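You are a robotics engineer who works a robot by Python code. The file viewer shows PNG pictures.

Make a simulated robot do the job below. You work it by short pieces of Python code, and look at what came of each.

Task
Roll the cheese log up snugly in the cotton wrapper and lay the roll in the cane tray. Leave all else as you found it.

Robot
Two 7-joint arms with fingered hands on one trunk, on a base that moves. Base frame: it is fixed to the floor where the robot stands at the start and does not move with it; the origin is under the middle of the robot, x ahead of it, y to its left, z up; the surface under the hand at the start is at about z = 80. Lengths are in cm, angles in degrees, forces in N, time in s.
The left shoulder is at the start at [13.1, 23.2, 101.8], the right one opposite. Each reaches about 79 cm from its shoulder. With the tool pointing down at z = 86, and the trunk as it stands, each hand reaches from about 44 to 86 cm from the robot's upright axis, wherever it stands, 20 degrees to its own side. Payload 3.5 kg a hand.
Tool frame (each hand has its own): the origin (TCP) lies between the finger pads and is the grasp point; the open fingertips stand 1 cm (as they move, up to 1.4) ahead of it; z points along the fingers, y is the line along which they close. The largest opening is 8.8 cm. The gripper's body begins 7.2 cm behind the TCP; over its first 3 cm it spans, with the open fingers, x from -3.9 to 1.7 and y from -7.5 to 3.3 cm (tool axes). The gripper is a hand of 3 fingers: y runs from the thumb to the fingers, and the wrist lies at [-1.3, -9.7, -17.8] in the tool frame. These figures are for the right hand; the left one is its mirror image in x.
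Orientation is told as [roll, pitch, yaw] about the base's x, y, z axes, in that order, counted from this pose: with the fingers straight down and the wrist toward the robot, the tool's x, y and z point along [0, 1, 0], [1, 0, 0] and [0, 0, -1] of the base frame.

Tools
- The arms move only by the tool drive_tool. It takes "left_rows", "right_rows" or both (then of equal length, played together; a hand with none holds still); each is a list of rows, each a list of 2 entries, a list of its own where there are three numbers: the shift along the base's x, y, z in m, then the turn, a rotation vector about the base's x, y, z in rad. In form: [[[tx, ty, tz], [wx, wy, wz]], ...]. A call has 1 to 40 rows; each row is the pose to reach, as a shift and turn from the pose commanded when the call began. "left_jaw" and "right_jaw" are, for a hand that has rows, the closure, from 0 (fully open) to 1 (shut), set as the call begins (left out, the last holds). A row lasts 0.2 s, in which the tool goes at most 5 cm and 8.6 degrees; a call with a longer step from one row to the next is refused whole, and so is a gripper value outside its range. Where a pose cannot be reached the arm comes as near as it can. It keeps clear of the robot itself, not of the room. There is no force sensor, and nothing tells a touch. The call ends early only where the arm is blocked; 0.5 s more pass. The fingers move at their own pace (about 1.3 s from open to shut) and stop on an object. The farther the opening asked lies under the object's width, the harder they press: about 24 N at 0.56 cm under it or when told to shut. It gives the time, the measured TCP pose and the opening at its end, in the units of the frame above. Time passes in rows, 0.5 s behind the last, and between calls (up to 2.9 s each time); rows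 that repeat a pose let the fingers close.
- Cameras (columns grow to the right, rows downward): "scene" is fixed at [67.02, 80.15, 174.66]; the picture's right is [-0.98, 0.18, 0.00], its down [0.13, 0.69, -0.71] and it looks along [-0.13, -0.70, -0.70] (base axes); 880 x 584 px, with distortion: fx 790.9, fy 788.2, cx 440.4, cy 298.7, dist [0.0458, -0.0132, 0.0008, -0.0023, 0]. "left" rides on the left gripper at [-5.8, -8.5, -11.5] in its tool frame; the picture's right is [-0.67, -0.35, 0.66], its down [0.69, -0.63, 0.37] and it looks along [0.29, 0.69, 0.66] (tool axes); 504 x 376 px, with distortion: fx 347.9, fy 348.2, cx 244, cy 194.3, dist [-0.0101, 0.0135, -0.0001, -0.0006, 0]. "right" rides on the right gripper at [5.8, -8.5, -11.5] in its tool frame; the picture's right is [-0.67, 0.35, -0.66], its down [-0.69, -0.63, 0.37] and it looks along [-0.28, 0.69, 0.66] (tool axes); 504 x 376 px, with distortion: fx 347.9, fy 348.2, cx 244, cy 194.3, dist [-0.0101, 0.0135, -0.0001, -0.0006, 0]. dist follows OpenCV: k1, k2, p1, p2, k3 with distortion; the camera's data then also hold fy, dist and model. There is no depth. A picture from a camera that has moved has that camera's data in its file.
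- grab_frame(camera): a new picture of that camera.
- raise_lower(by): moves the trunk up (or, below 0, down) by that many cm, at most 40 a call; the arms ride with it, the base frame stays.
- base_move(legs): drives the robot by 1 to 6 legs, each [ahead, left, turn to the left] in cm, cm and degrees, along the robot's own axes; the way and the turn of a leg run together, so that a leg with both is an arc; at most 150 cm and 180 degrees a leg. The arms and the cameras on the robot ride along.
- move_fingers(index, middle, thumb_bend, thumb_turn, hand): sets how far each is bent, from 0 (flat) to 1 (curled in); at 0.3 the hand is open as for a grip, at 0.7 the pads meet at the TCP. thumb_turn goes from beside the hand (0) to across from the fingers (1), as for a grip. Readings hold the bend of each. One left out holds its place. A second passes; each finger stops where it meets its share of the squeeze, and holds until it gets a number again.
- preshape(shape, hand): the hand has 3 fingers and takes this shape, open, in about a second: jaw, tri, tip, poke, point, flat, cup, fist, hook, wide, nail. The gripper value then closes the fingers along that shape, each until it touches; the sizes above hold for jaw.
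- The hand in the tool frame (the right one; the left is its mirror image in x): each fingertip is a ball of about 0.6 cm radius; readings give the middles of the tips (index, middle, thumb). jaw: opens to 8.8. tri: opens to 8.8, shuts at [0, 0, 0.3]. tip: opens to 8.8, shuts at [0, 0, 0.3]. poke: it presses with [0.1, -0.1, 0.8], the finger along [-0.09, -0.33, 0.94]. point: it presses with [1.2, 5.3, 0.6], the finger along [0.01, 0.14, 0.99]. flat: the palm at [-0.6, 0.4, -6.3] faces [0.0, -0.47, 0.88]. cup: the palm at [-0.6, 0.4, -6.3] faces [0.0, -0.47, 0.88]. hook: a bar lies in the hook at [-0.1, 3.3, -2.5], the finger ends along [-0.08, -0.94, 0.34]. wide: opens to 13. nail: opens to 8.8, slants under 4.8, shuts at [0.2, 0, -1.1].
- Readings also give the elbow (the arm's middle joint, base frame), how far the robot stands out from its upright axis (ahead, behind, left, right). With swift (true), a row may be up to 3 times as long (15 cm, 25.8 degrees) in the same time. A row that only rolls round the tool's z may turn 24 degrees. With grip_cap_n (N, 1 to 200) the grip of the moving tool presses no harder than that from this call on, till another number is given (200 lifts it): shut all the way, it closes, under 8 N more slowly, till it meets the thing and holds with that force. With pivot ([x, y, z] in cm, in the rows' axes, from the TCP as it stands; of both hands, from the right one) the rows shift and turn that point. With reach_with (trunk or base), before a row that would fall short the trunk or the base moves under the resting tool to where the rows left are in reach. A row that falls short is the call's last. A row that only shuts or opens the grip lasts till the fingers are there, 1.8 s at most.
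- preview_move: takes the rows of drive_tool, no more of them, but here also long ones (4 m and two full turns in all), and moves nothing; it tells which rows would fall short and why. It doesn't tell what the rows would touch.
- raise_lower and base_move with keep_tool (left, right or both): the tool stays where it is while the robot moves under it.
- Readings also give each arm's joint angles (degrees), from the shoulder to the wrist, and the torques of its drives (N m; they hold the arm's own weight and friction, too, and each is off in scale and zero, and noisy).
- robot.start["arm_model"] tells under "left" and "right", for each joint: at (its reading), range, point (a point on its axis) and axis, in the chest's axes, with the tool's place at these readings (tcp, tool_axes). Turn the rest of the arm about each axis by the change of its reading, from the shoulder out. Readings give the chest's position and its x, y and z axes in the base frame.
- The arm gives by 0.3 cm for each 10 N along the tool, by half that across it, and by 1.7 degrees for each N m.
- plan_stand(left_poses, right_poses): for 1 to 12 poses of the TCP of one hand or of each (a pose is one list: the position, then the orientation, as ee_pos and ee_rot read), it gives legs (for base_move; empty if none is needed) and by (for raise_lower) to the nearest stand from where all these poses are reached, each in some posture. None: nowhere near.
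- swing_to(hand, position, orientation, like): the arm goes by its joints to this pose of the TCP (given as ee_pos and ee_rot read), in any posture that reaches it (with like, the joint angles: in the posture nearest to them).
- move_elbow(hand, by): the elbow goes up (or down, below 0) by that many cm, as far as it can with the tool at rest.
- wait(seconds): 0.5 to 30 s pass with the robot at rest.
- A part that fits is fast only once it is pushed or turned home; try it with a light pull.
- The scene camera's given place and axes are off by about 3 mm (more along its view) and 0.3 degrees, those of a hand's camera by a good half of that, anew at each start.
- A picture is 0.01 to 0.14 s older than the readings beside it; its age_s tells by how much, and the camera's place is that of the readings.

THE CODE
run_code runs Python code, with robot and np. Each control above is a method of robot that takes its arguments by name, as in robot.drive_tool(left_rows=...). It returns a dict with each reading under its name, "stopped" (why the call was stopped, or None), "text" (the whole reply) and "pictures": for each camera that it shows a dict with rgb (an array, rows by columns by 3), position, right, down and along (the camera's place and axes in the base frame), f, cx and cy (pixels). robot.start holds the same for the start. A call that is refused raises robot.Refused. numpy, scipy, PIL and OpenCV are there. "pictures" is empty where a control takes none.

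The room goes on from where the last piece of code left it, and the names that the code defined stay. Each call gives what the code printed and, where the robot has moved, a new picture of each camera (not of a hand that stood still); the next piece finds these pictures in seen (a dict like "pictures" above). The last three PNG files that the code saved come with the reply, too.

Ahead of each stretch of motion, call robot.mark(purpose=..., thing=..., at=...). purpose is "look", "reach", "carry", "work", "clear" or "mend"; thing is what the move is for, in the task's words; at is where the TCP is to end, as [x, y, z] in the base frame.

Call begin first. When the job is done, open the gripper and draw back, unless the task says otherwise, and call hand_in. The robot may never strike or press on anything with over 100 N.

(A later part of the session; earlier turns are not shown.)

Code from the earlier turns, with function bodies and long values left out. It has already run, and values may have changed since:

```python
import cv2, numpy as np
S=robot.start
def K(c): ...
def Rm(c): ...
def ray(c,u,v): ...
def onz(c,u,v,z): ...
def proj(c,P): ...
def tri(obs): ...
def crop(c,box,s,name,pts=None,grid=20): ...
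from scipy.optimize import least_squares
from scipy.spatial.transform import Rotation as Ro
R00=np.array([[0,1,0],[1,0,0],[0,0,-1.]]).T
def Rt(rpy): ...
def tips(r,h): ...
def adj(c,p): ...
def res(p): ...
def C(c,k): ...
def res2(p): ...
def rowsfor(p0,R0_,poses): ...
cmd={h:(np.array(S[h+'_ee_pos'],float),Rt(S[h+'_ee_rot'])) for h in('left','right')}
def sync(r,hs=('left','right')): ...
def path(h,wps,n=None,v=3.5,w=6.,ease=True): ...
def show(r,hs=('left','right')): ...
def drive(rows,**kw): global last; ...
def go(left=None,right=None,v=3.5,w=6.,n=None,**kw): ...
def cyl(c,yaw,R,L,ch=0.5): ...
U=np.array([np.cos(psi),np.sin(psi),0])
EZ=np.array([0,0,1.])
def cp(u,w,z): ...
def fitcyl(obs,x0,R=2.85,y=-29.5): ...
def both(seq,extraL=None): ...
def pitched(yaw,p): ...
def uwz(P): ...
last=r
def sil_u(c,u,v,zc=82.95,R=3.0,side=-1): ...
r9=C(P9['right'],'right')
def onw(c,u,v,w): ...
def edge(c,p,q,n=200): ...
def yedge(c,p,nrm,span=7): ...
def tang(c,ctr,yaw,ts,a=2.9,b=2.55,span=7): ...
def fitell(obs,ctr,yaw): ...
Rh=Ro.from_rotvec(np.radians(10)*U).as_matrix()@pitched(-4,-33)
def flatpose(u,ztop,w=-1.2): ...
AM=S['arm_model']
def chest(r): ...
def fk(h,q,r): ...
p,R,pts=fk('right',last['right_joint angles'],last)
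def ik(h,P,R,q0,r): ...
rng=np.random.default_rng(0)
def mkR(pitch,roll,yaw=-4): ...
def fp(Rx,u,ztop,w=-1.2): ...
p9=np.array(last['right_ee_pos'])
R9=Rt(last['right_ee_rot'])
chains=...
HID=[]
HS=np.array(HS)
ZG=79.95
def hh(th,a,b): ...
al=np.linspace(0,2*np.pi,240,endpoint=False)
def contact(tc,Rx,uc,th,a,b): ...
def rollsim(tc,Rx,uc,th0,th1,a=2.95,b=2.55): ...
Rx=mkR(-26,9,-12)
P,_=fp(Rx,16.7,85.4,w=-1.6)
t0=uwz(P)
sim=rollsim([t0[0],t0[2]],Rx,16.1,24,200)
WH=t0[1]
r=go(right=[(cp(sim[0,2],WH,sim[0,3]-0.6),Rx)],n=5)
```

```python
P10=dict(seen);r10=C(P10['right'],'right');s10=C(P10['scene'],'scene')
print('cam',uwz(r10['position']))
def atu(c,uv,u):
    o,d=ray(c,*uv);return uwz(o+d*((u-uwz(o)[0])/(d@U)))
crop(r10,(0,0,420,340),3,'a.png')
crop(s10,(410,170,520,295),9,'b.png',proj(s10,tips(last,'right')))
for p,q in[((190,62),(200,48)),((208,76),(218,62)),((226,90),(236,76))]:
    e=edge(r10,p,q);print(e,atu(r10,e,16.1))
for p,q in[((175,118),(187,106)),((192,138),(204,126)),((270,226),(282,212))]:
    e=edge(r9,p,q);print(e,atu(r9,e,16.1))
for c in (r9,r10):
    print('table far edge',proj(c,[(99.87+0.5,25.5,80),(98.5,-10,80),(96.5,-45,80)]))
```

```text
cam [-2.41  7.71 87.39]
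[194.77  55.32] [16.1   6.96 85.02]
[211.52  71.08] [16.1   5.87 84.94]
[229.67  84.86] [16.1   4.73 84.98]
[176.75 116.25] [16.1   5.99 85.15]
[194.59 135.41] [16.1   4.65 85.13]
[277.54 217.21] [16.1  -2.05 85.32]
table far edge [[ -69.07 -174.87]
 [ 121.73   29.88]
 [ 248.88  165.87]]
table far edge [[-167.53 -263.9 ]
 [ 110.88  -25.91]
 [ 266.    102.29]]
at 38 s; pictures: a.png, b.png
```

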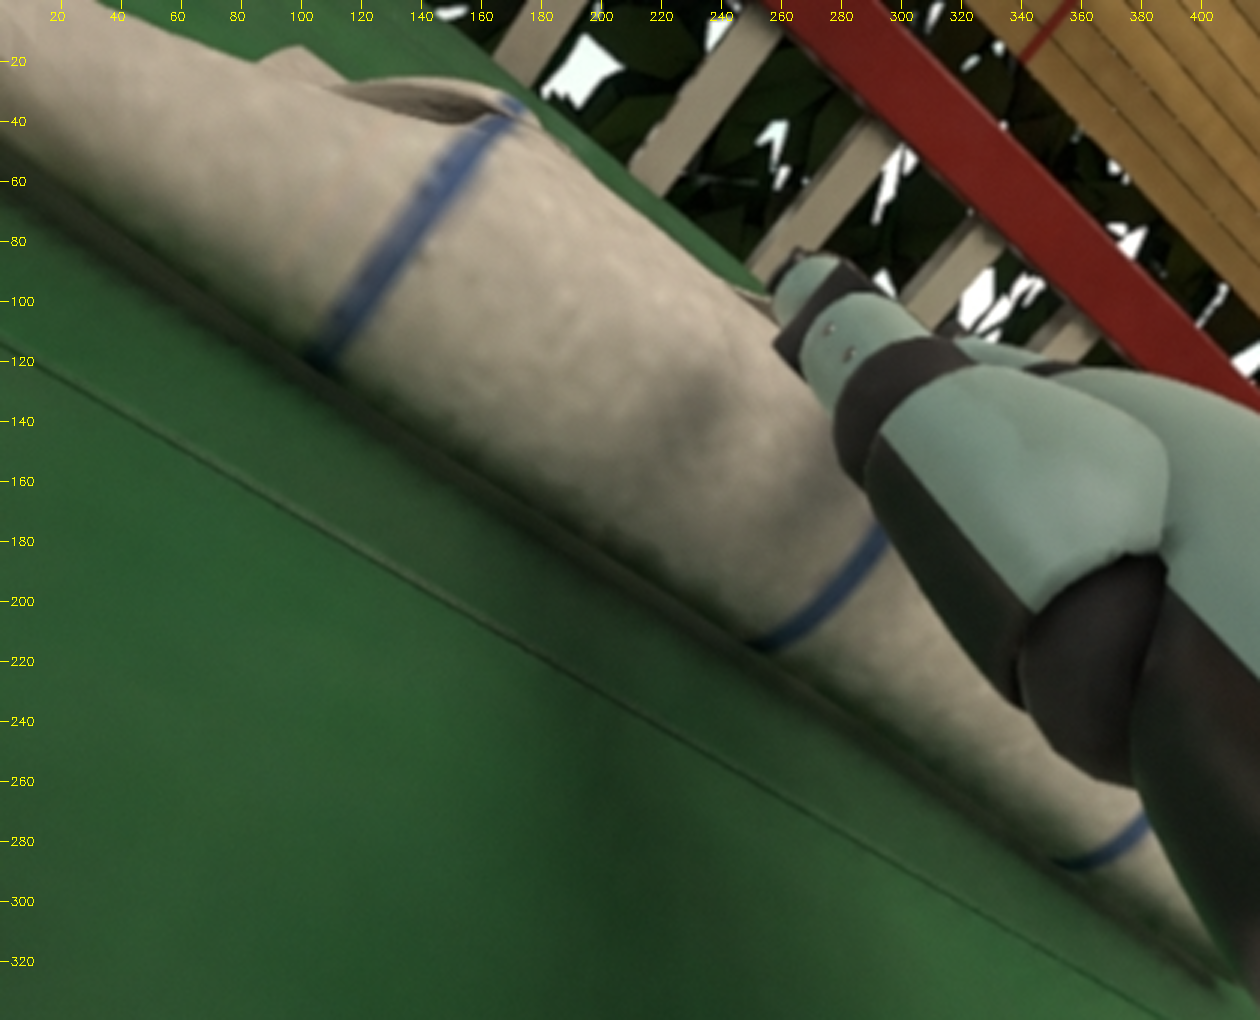

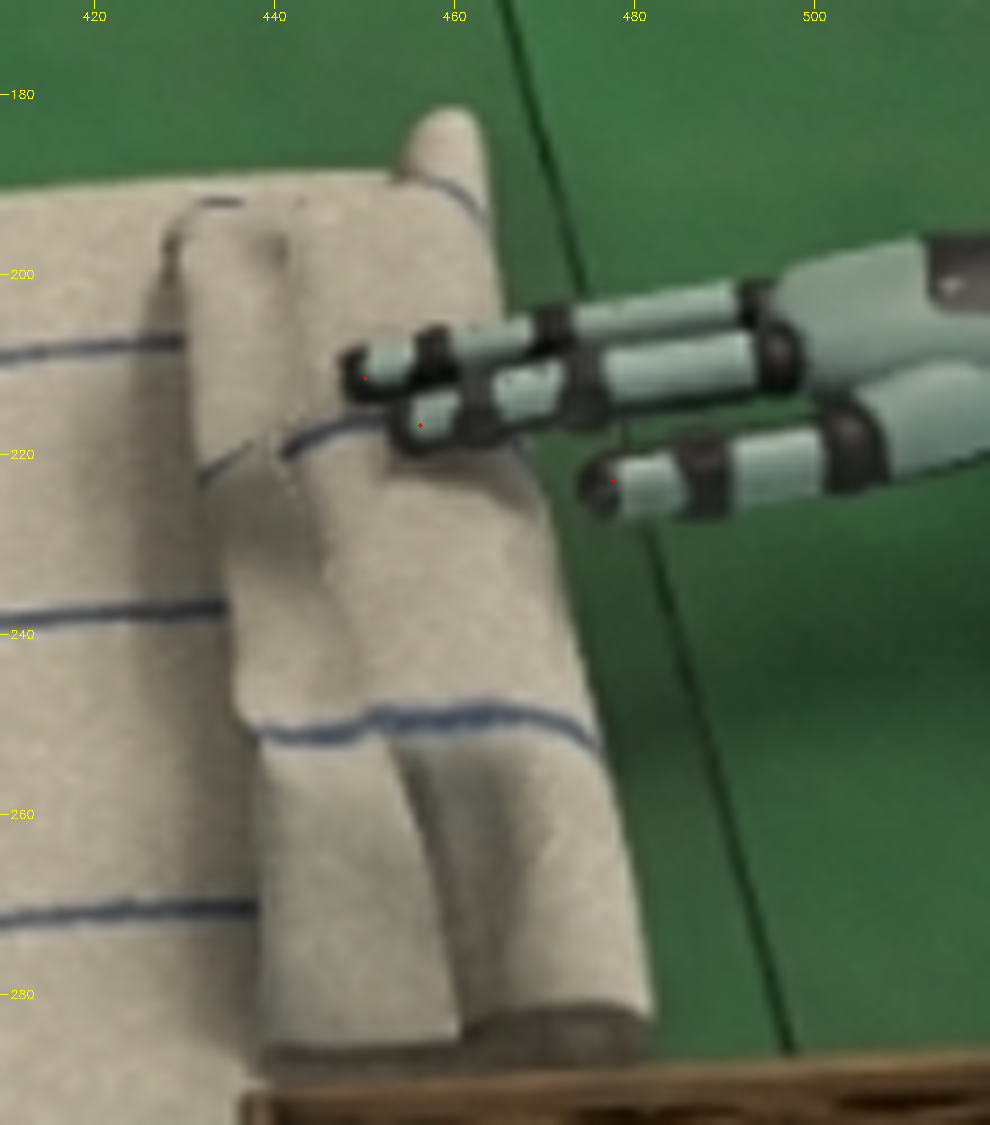

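```python
tc=uwz(cmd['right'][0])
sim=rollsim([tc[0],tc[2]+0.2],Rx,16.1,10,200,a=2.93,b=2.44);print(sim[::15])
def stroke(sim,i0,i1,n,dz,w,Rx,pre=True):
    q=np.arange(1,n+1)/n;q=0.5*q+0.5*(3*q*q-2*q**3);idx=i0+q*(i1-i0);ar=np.arange(len(sim))
    ps=[(cp(np.interp(i,ar,sim[:,2]),w,np.interp(i,ar,sim[:,3])+dz),Rx) for i in idx]
    if pre: ps=[(cp(sim[i0,2],w,sim[i0,3]+dz),Rx)]+ps
    return rowsfor(*cmd['right'],ps)
robot.mark(purpose='work',thing='roll the cheese log up in the cotton wrapper',at=list(cp(sim[-1,2],WH,sim[-1,3]-0.55)))
r=drive({'right':stroke(sim,0,85,8,-0.55,WH,Rx)})
def rep(r): print(r['right_fingertips'],[uwz(t) for t in tips(r,'right')], 'tcp',uwz(r['right_ee_pos']),'err',uwz(r['right_ee_pos'])-uwz(cmd['right'][0]),np.degrees(Ro.from_matrix(Rt(r['right_ee_rot'])@cmd['right'][1].T).as_rotvec()))
rep(r)
g=robot.grab_frame(camera='scene');s11=C(g['pictures']['scene'],'scene');crop(s11,(380,165,510,300),9,'b.png')
```

```text
[[ 10.    16.1    9.67  80.25   0.     0.42]
 [ 25.    16.75  10.96  80.23   0.     0.23]
 [ 40.    17.43  12.3   80.31   0.     0.02]
 [ 55.    18.14  13.71  80.43   0.     0.02]
 [ 70.    18.88  15.18  80.51   0.     0.08]
 [ 85.    19.64  16.69  80.5    0.     0.32]
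 [100.    20.41  18.21  80.38   0.     0.45]
 [115.    21.16  19.72  80.22   2.     0.36]
 [130.    21.9   21.18  80.     2.     0.49]
 [145.    22.6   22.59  79.74   2.     0.49]
 [160.    23.27  23.93  79.5    2.     0.43]
 [175.    23.91  25.22  79.37   2.     0.17]
 [190.    24.55  26.5   79.4    2.    -0.26]]
t 40.1 stopped None
right [46.11, -28.38, 80.09] [9.6, -25.7, -16.0] w 0.0 bend [0.0, 0.01, 0.71, 0.0] cmd [ 46.29 -28.45  79.89] 
  tips [[52.28, -29.49, 85.65], [52.92, -31.54, 85.23], [49.03, -26.42, 86.21]] 
  q [141.0, 22.6, -133.0, 111.2, -159.5, 82.2, -45.7] tau [11.67, 4.88, 2.88, -1.73, -0.38, 0.34, 0.08]
[[1.01, 8.03, -2.17], [-0.91, 8.91, -1.59], [3.41, 4.7, -4.02]] [array([23.75,  0.57, 85.65]), array([24.53, -1.43, 85.23]), array([20.3 ,  3.41, 86.21])] tcp [17.52  1.24 80.09] err [-0.19  0.06  0.2 ] [-0.35  0.06  0.19]
at 40 s; pictures: scene, right, b.png
```

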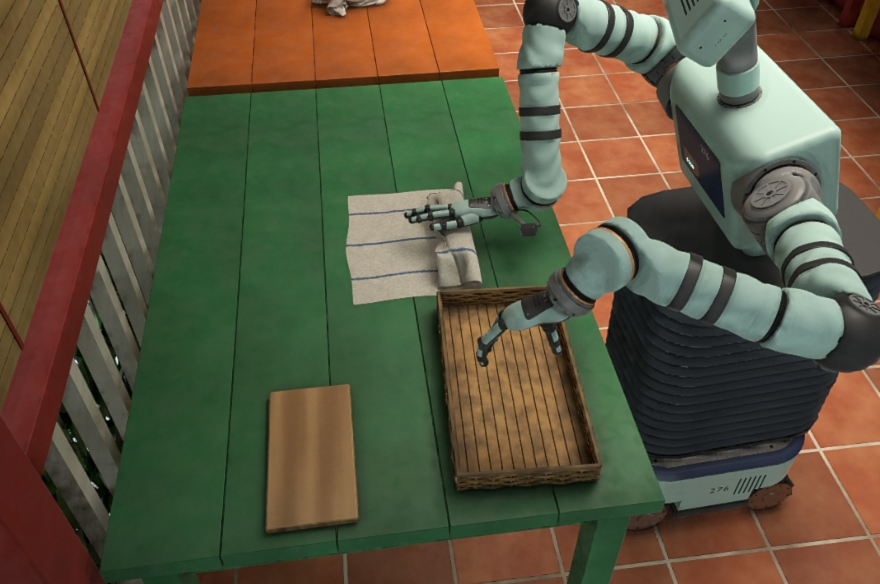

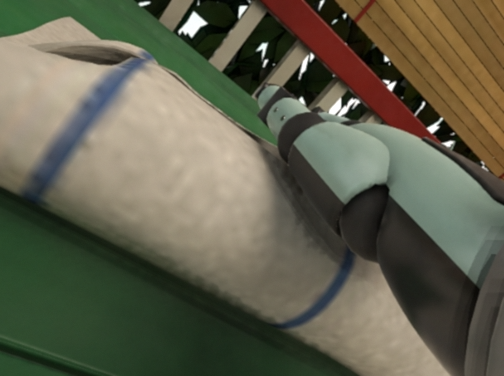

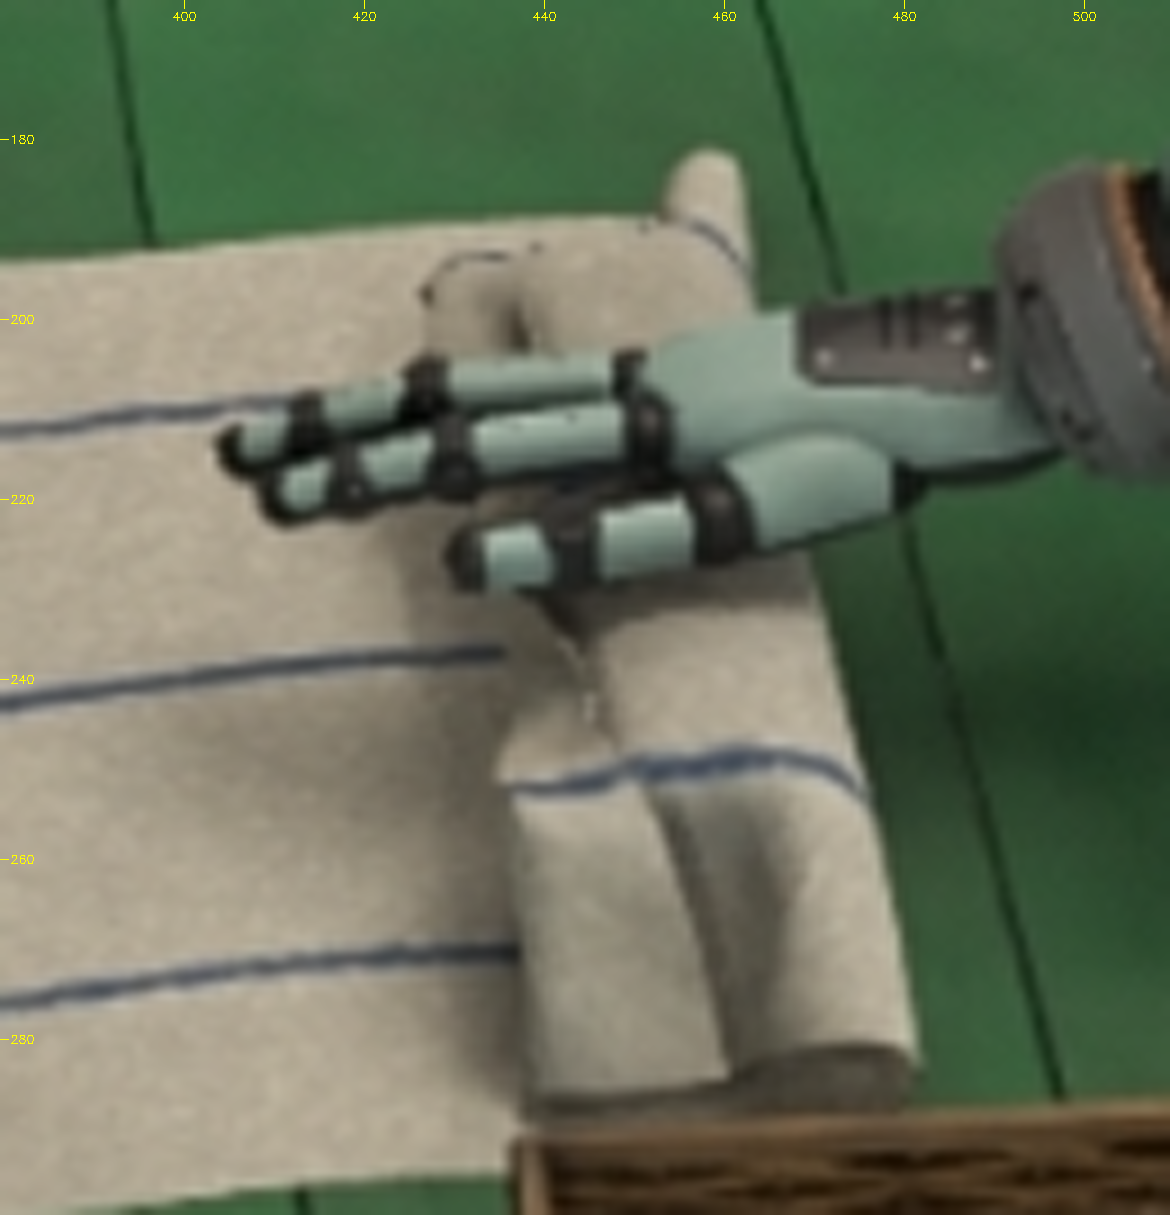

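```python
robot.mark(purpose='mend',thing='fingertips back onto the top of the wrapped cheese log',at=list(cp(9.4,WH,79.2)))
r=go(right=[(cp(15.5,WH,81.3),Rx),(cp(10.3,WH,81.3),Rx),(cp(9.4,WH,80.3),Rx),(cp(9.4,WH,79.25),Rx)],v=2.2)
rep(r)
g=robot.grab_frame(camera='scene');s11=C(g['pictures']['scene'],'scene');crop(s11,(380,165,510,300),9,'b.png',proj(s11,tips(r,'right')))
```

```text
t 41.8 stopped None
right [37.9, -27.84, 79.69] [9.6, -26.1, -16.1] w 0.0 bend [0.0, 0.0, 0.71, 0.0] cmd [ 38.01 -27.87  79.25] 
  tips [[44.18, -29.05, 85.38], [44.76, -31.04, 85.34], [40.79, -25.87, 85.83]] 
  q [145.5, 16.1, -130.6, 124.2, -159.8, 94.7, -38.5] tau [8.26, 4.4, 1.71, -0.93, 0.02, -0.01, 0.03]
[[0.96, 8.22, -2.18], [-0.86, 9.2, -1.96], [3.41, 4.7, -4.02]] [array([15.63,  0.45, 85.38]), array([16.35, -1.5 , 85.34]), array([12.03,  3.38, 85.83])] tcp [ 9.29  1.21 79.69] err [-0.11  0.02  0.44] [-0.46 -0.33  0.09]
at 42 s; pictures: scene, right, b.png
```

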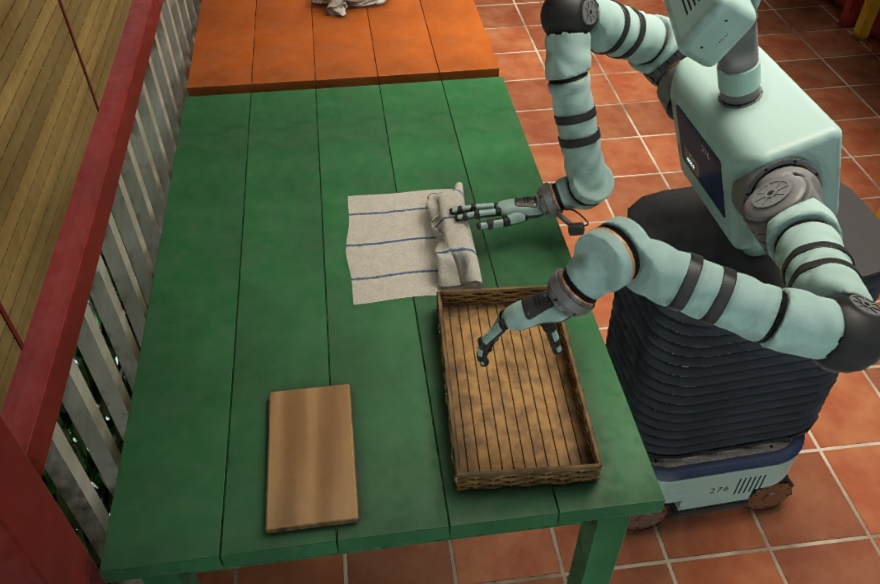

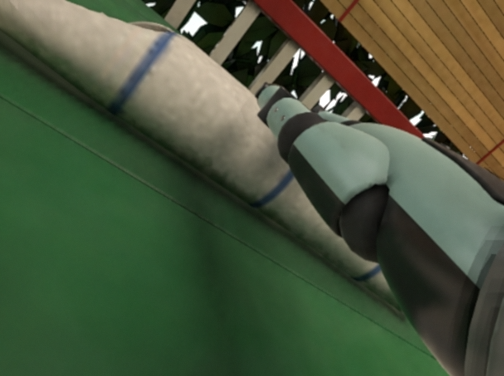

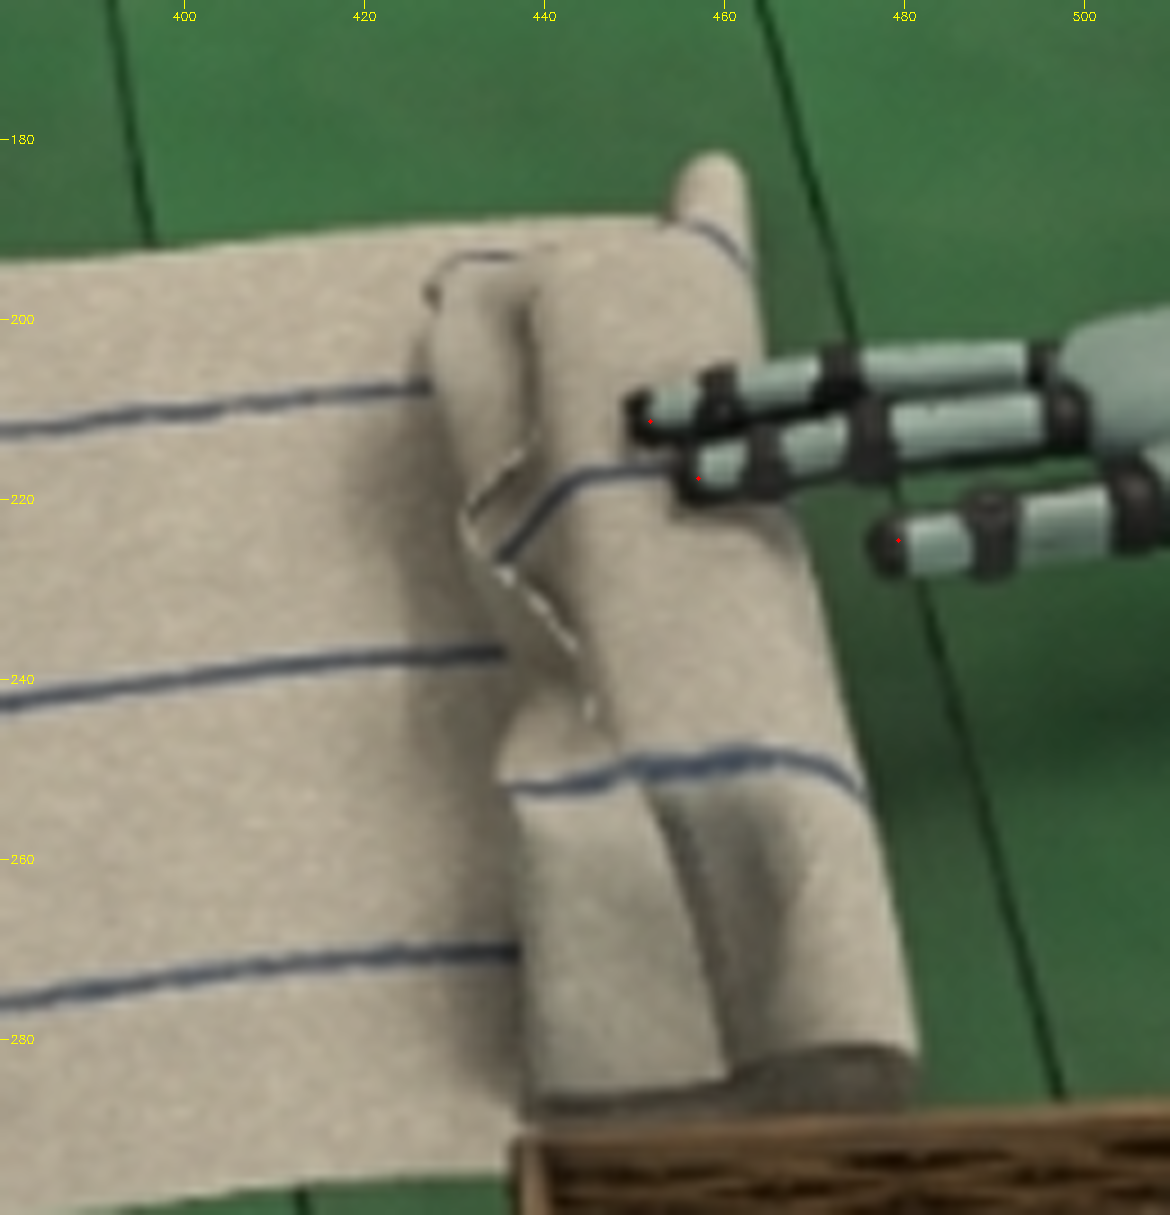

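```python
robot.mark(purpose='work',thing='roll the cheese log up in the cotton wrapper',at=list(cp(26,WH,78.3)))
r=go(right=[(cp(13.9,WH,79.1),Rx)],n=5)
rep(r)
def snap(name='b.png',box=(340,165,510,305),z=7):
    g=robot.grab_frame(camera='scene');c=C(g['pictures']['scene'],'scene');crop(c,box,z,name);return c
s12=snap()
```

```text
t 43.4 stopped None
right [42.26, -27.93, 79.68] [9.8, -27.1, -16.2] w 8.07 bend [0.01, 0.0, 0.71, 0.0] cmd [ 42.5  -28.19  79.1 ] 
  tips [[48.35, -29.07, 85.31], [48.87, -31.02, 85.11], [45.04, -25.95, 85.86]] 
  q [143.1, 18.3, -133.0, 116.9, -160.5, 89.0, -41.5] tau [5.48, 2.52, 1.38, 0.38, 0.67, -1.25, 0.06]
[[0.97, 8.06, -2.07], [-0.84, 8.89, -1.72], [3.41, 4.7, -4.02]] [array([19.8 ,  0.71, 85.31]), array([20.45, -1.19, 85.11]), array([16.28,  3.59, 85.86])] tcp [13.64  1.43 79.68] err [-0.26  0.24  0.58] [-0.57 -1.34  0.08]
at 43 s; pictures: scene, right, b.png
```

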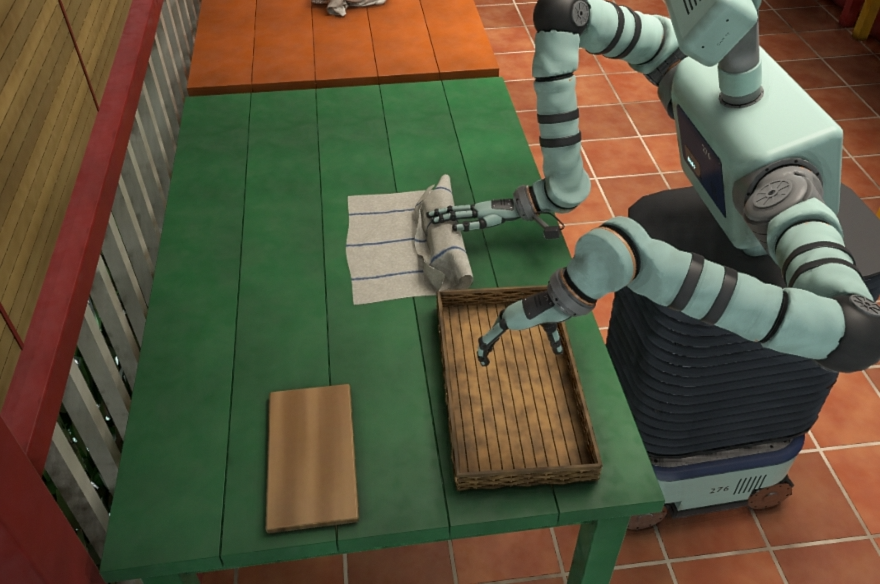

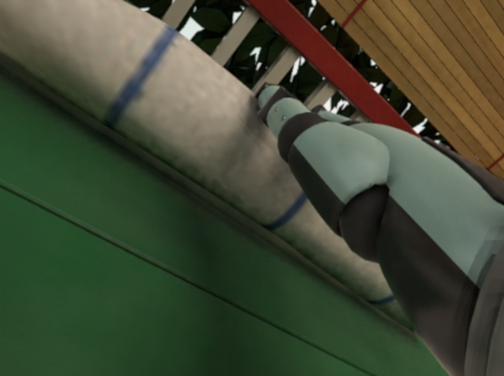

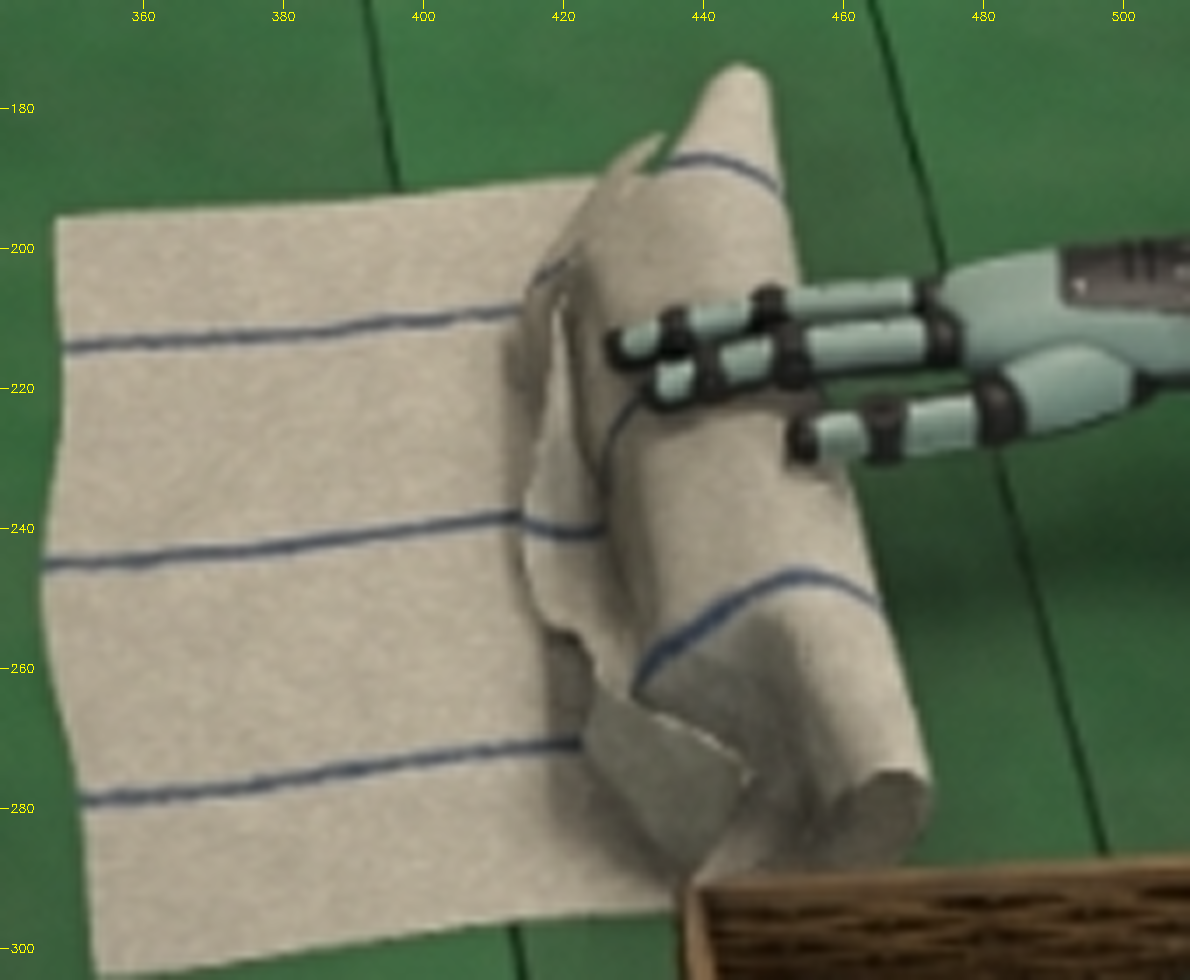

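```python
r=go(right=[(cp(17.6,WH,79.2),Rx)],n=5)
rep(r)
s13=snap()
```

```text
t 46.6 stopped None
right [45.82, -28.01, 80.07] [9.7, -27.2, -15.9] w 0.01 bend [0.0, 0.04, 0.7, 0.0] cmd [ 46.19 -28.44  79.2 ] 
  tips [[51.98, -28.97, 85.58], [52.33, -30.96, 84.76], [48.58, -25.93, 86.23]] 
  q [141.1, 20.9, -133.8, 110.6, -160.2, 83.0, -44.4] tau [1.95, 1.91, -0.57, 2.68, 1.95, -1.0, -0.07]
[[1.1, 8.02, -1.91], [-0.88, 8.43, -1.11], [3.48, 4.67, -4.0]] [array([23.41,  1.06, 85.58]), array([23.9 , -0.89, 84.76]), array([19.81,  3.86, 86.23])] tcp [17.2   1.59 80.07] err [-0.4   0.41  0.87] [-0.68 -1.41  0.33]
at 47 s; pictures: scene, right, b.png
```

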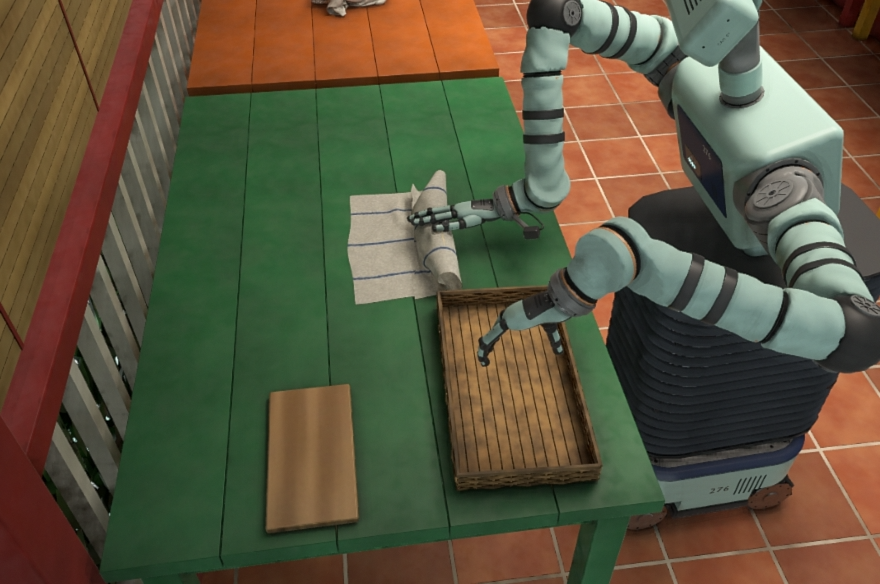

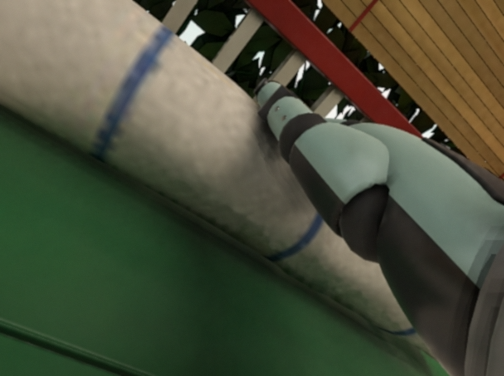

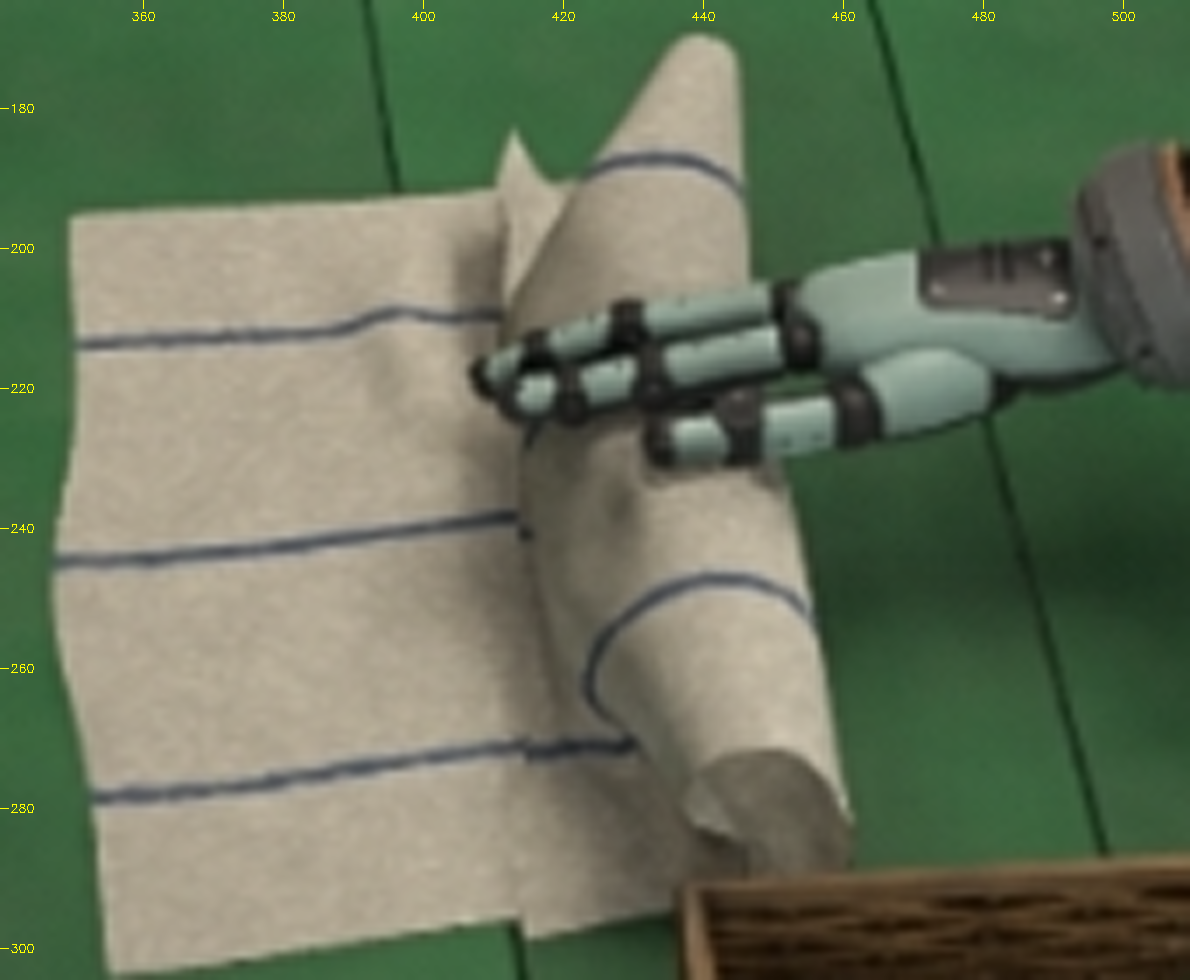

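```python
zs=lambda u: float(np.interp(u,sim[:,2],sim[:,3]))
r=go(right=[(cp(u,WH,zs(u)-1.0),Rx) for u in(19,20.5,22.2)],n=5)
rep(r)
s14=snap()
```

```text
t 50.5 stopped None
right [50.51, -28.53, 80.16] [11.4, -26.0, -17.2] w 8.07 bend [0.01, 0.0, 0.7, 0.0] cmd [ 50.78 -28.77  78.81] 
  tips [[56.66, -29.79, 85.54], [57.19, -31.85, 85.25], [53.52, -27.21, 86.24]] 
  q [137.3, 23.9, -133.5, 101.7, -158.8, 75.0, -47.5] tau [-1.8, -2.42, 0.31, 5.3, 2.21, -2.78, -0.97]
[[1.02, 7.97, -1.93], [-0.91, 8.85, -1.56], [2.97, 4.9, -3.86]] [array([28.14,  0.58, 85.54]), array([28.81, -1.45, 85.25]), array([24.83,  2.93, 86.24])] tcp [21.92  1.4  80.16] err [-0.28  0.22  1.35] [ 1.11 -0.69 -0.22]
at 51 s; pictures: scene, right, b.png
```

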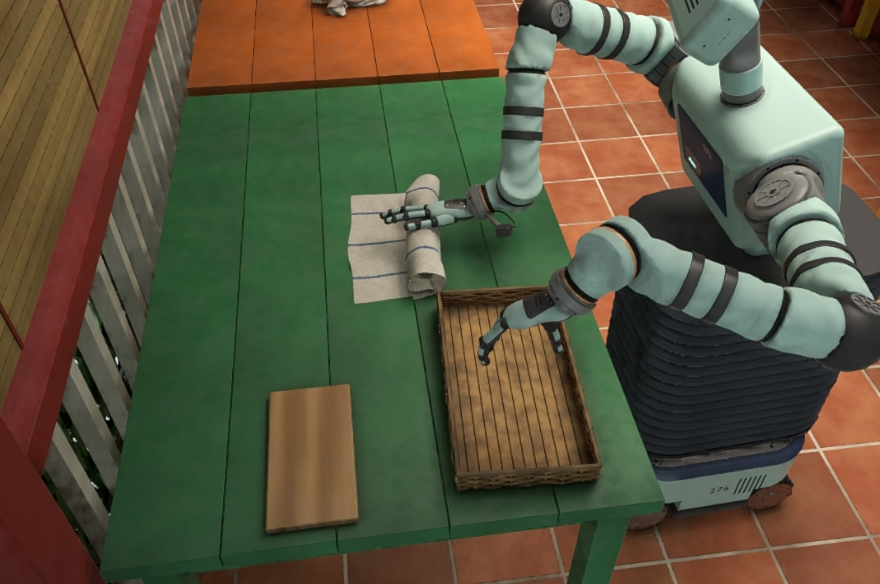

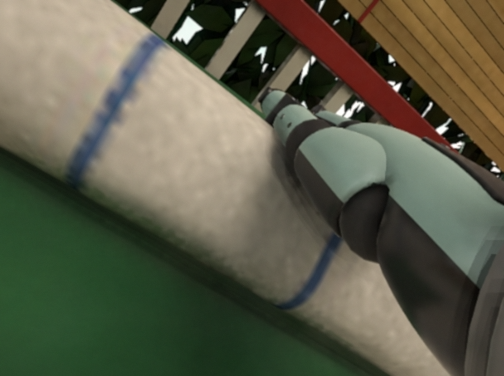

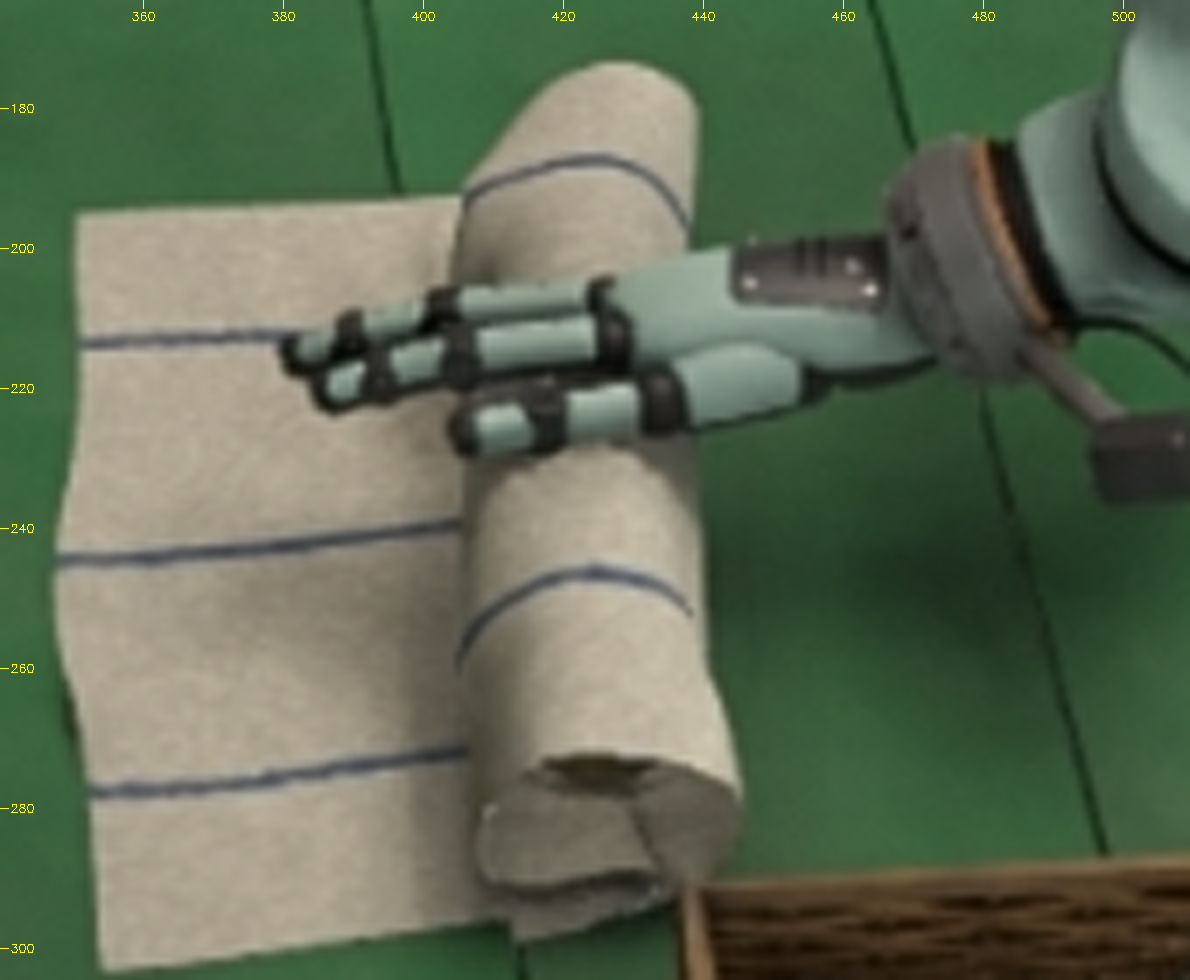

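```python
P14=dict(seen);r14=C(P14['right'],'right');s14=C(P14['scene'],'scene')
print('cam',uwz(r14['position']))
crop(r14,(0,0,420,376),3,'a.png')
for p,q in[((172,52),(182,40)),((200,76),(210,62)),((226,98),(236,84))]:
    e=edge(r14,p,q);print(e,atu(r14,e,22.8))
for uv in[(438.7,190),(438.5,198),(439.5,240),(440.3,255)]: print('back',onz_:=uwz(onz(s14,*uv,83.2)))
for uv in[(405.5,196),(404.5,204),(405.3,238),(405,258)]: print('front',uwz(onz(s14,*uv,82.6)))
for uv in[(350.3,195),(351,213.7),(347.5,244.7),(352.3,277.7),(354.3,303.3)]: print('far edge',uwz(onz(s14,*uv,80.1)))
for uv in[(405,192.5),(380,212),(404,239.3),(405,272),(405,296.5)]: print('stripes',uwz(onz(s14,*uv,80.1)))
for uv in[(427,173.5),(424,187.3),(424,246),(424,272.5)]: print('top',uwz(onz(s14,*uv,85.5)))
```

```text
cam [ 9.91  7.72 87.67]
[173.91  49.71] [22.8   7.87 85.85]
[202.41  72.62] [22.8   6.68 85.82]
[229.37  93.29] [22.8   5.49 85.81]
back [ 17.7  -11.04  83.2 ]
back [18.02 -8.54 83.2 ]
back [19.18  3.72 83.2 ]
back [19.48  7.77 83.2 ]
front [ 24.14 -10.64  82.6 ]
front [24.52 -8.18 82.6 ]
front [25.16  1.78 82.6 ]
front [25.64  7.2  82.6 ]
far edge [ 34.72 -15.46  80.1 ]
far edge [34.76 -9.53 80.1 ]
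far edge [35.68 -0.46 80.1 ]
far edge [35.09  8.55 80.1 ]
far edge [34.95 14.98 80.1 ]
stripes [ 23.97 -15.09  80.1 ]
stripes [29.22 -9.44 80.1 ]
stripes [25.28 -0.84 80.1 ]
stripes [25.8  8.1 80.1]
stripes [26.29 14.3  80.1 ]
top [ 19.69 -13.44  85.5 ]
top [20.68 -9.11 85.5 ]
top [22.3   7.71 85.5 ]
top [22.95 14.45 85.5 ]
at 51 s; pictures: a.png
```

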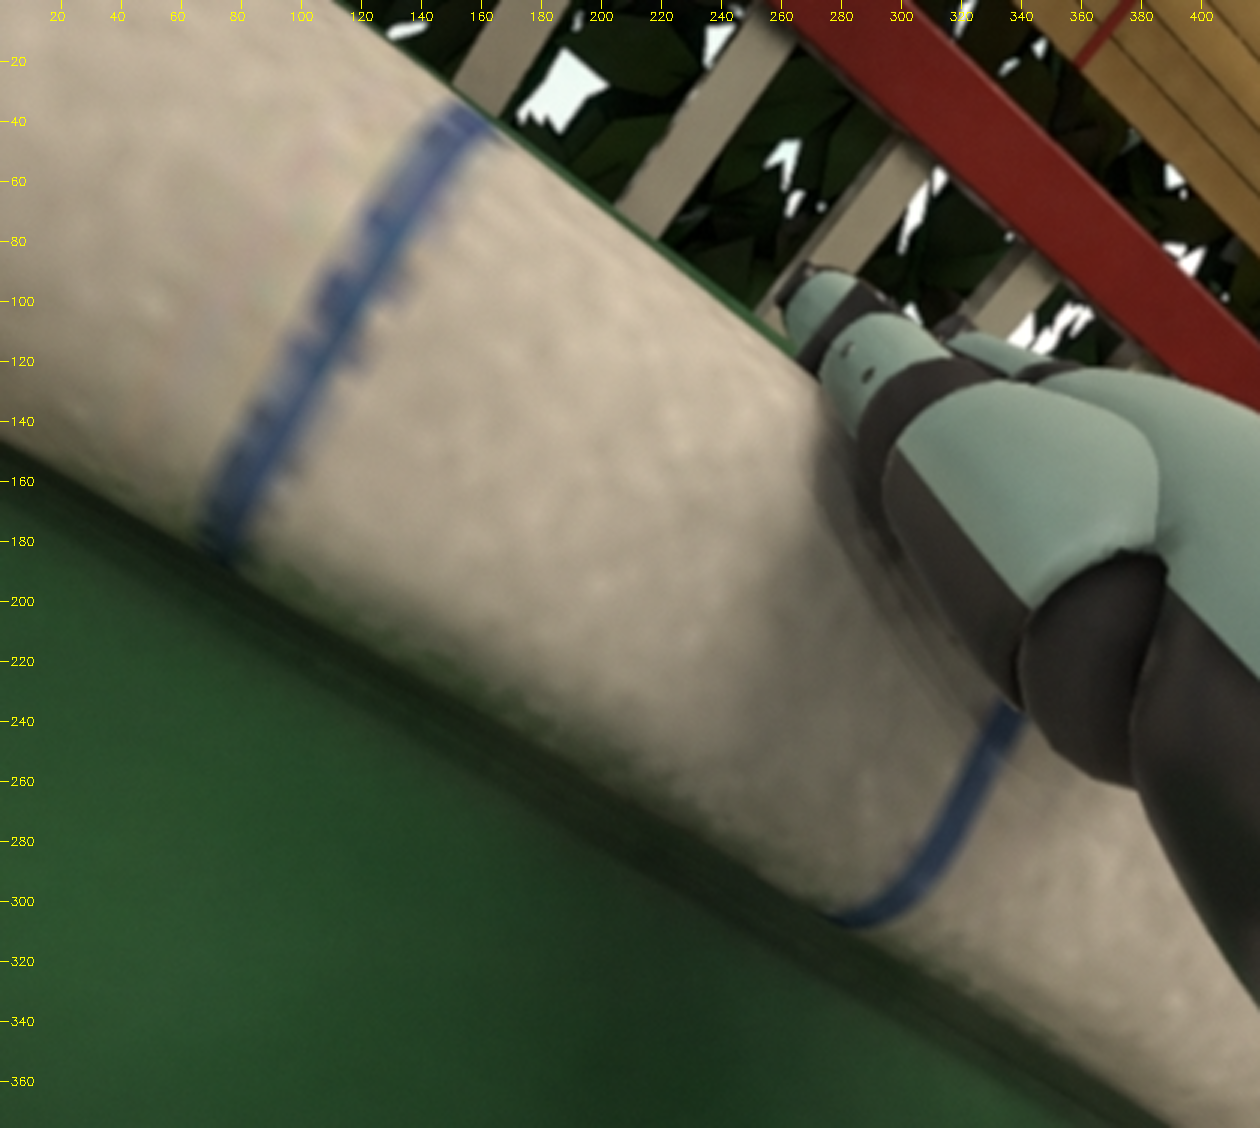

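```python
r=go(right=[(cp(22.8,WH,79.45),Rx),(cp(24.5,WH,79.25),Rx),(cp(26.8,WH,78.95),Rx)],n=6)
rep(r)
s15=snap()
```

```text
t 53.1 stopped None
right [55.06, -28.96, 79.72] [10.2, -25.6, -16.4] w 8.07 bend [0.01, 0.0, 0.7, 0.01] cmd [ 55.37 -29.09  78.95] 
  tips [[61.28, -30.1, 85.04], [61.82, -32.17, 84.78], [58.02, -26.88, 85.58]] 
  q [133.3, 24.1, -133.2, 91.1, -155.6, 67.7, -52.6] tau [6.86, 3.34, 0.59, -0.24, 0.46, -0.42, -0.21]
[[1.02, 7.97, -1.93], [-0.91, 8.85, -1.56], [3.55, 4.56, -3.74]] [array([32.77,  0.59, 85.04]), array([33.45, -1.44, 84.78]), array([29.29,  3.57, 85.58])] tcp [26.48  1.29 79.72] err [-0.32  0.1   0.77] [0.19 0.   0.05]
at 53 s; pictures: scene, right, b.png
```

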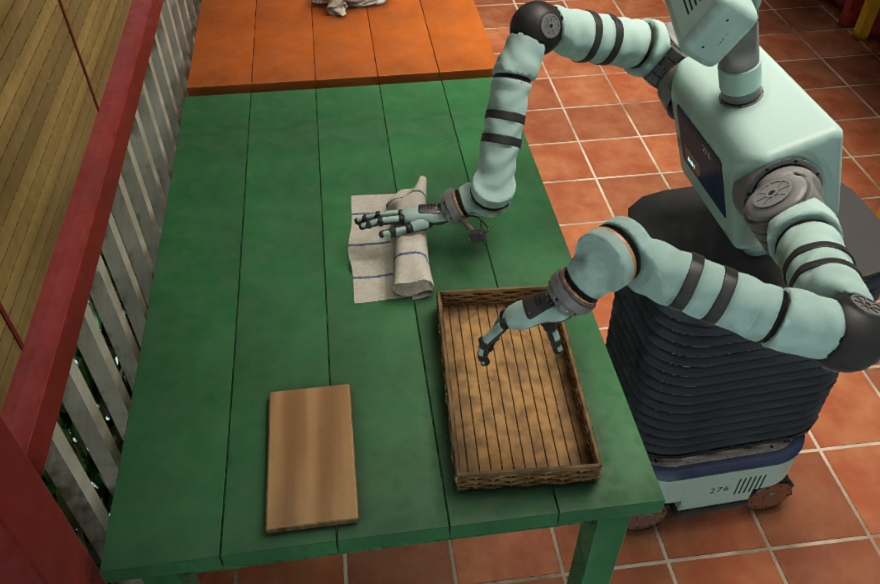

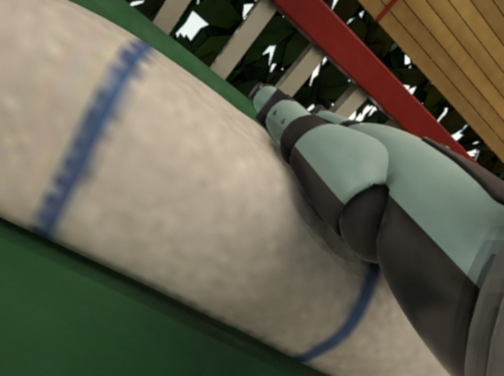

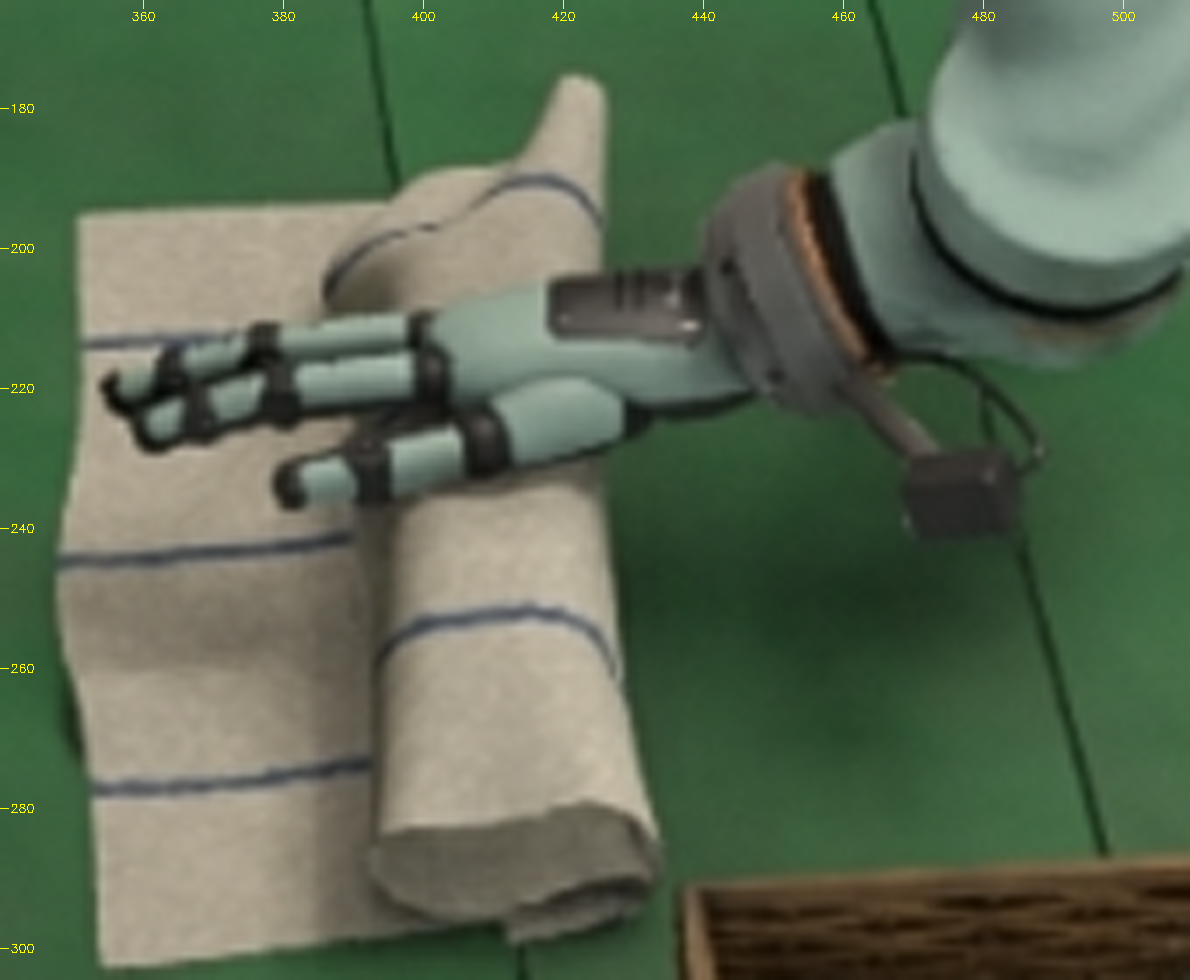

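```python
P15=dict(seen);r15=C(P15['right'],'right');s15=C(P15['scene'],'scene')
tp=[]
for p,q in[((160,68),(172,52)),((190,90),(202,74)),((220,112),(232,96))]:
    e=edge(r15,p,q);tp.append(atu(r15,e,24.8));print(e,tp[-1])
for uv in[(425.7,196),(425.7,203),(426,240),(428,258)]: print('back',uwz(onz(s15,*uv,82.7)))
for uv in[(386,206),(390.3,241),(393,258)]: print('front',uwz(onz(s15,*uv,82.3)))
top=np.mean([t[2] for t in tp]);dz=top-84.97;print(top)
W2=WH-1.8
robot.mark(purpose='reach',thing='top of the roll, for the second stroke',at=list(cp(17.5,W2,79.25+dz)))
r=go(right=[(cp(26.3,WH,80.8),Rx),(cp(24,WH-0.4,81.7),Rx),(cp(18.6,W2,81.7),Rx),(cp(17.5,W2,80.6),Rx),(cp(17.5,W2,79.25+dz),Rx)],v=2.2)
rep(r)
s16=snap()
```

```text
[168.02  57.31] [24.8   8.   85.17]
[198.44  78.74] [24.8   7.02 85.22]
[228.08 101.23] [24.8   5.97 85.23]
back [ 20.31 -10.09  82.7 ]
back [20.52 -7.92 82.7 ]
back [21.52  2.87 82.7 ]
back [21.65  7.76 82.7 ]
front [28.03 -8.34 82.3 ]
front [27.89  1.96 82.3 ]
front [27.72  6.62 82.3 ]
85.20376070215899
t 55.2 stopped None
right [45.7, -30.24, 79.96] [9.9, -26.2, -16.3] w 0.0 bend [0.0, 0.0, 0.7, 0.0] cmd [ 45.96 -30.23  79.48] 
  tips [[51.92, -31.42, 85.51], [52.45, -33.33, 85.5], [48.58, -28.33, 86.06]] 
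  q [141.2, 24.0, -135.1, 114.0, -162.4, 82.9, -43.2] tau [9.15, 3.63, 1.98, -1.49, 0.04, -0.02, 0.06]
[[0.98, 8.11, -2.06], [-0.76, 9.04, -1.89], [3.37, 4.69, -3.97]] [array([23.53, -1.39, 85.51]), array([24.19, -3.25, 85.5 ]), array([19.97,  1.46, 86.06])] tcp [17.24 -0.64 79.96] err [-0.26 -0.03  0.48] [-0.23 -0.5   0.02]
at 55 s; pictures: scene, right, b.png
```

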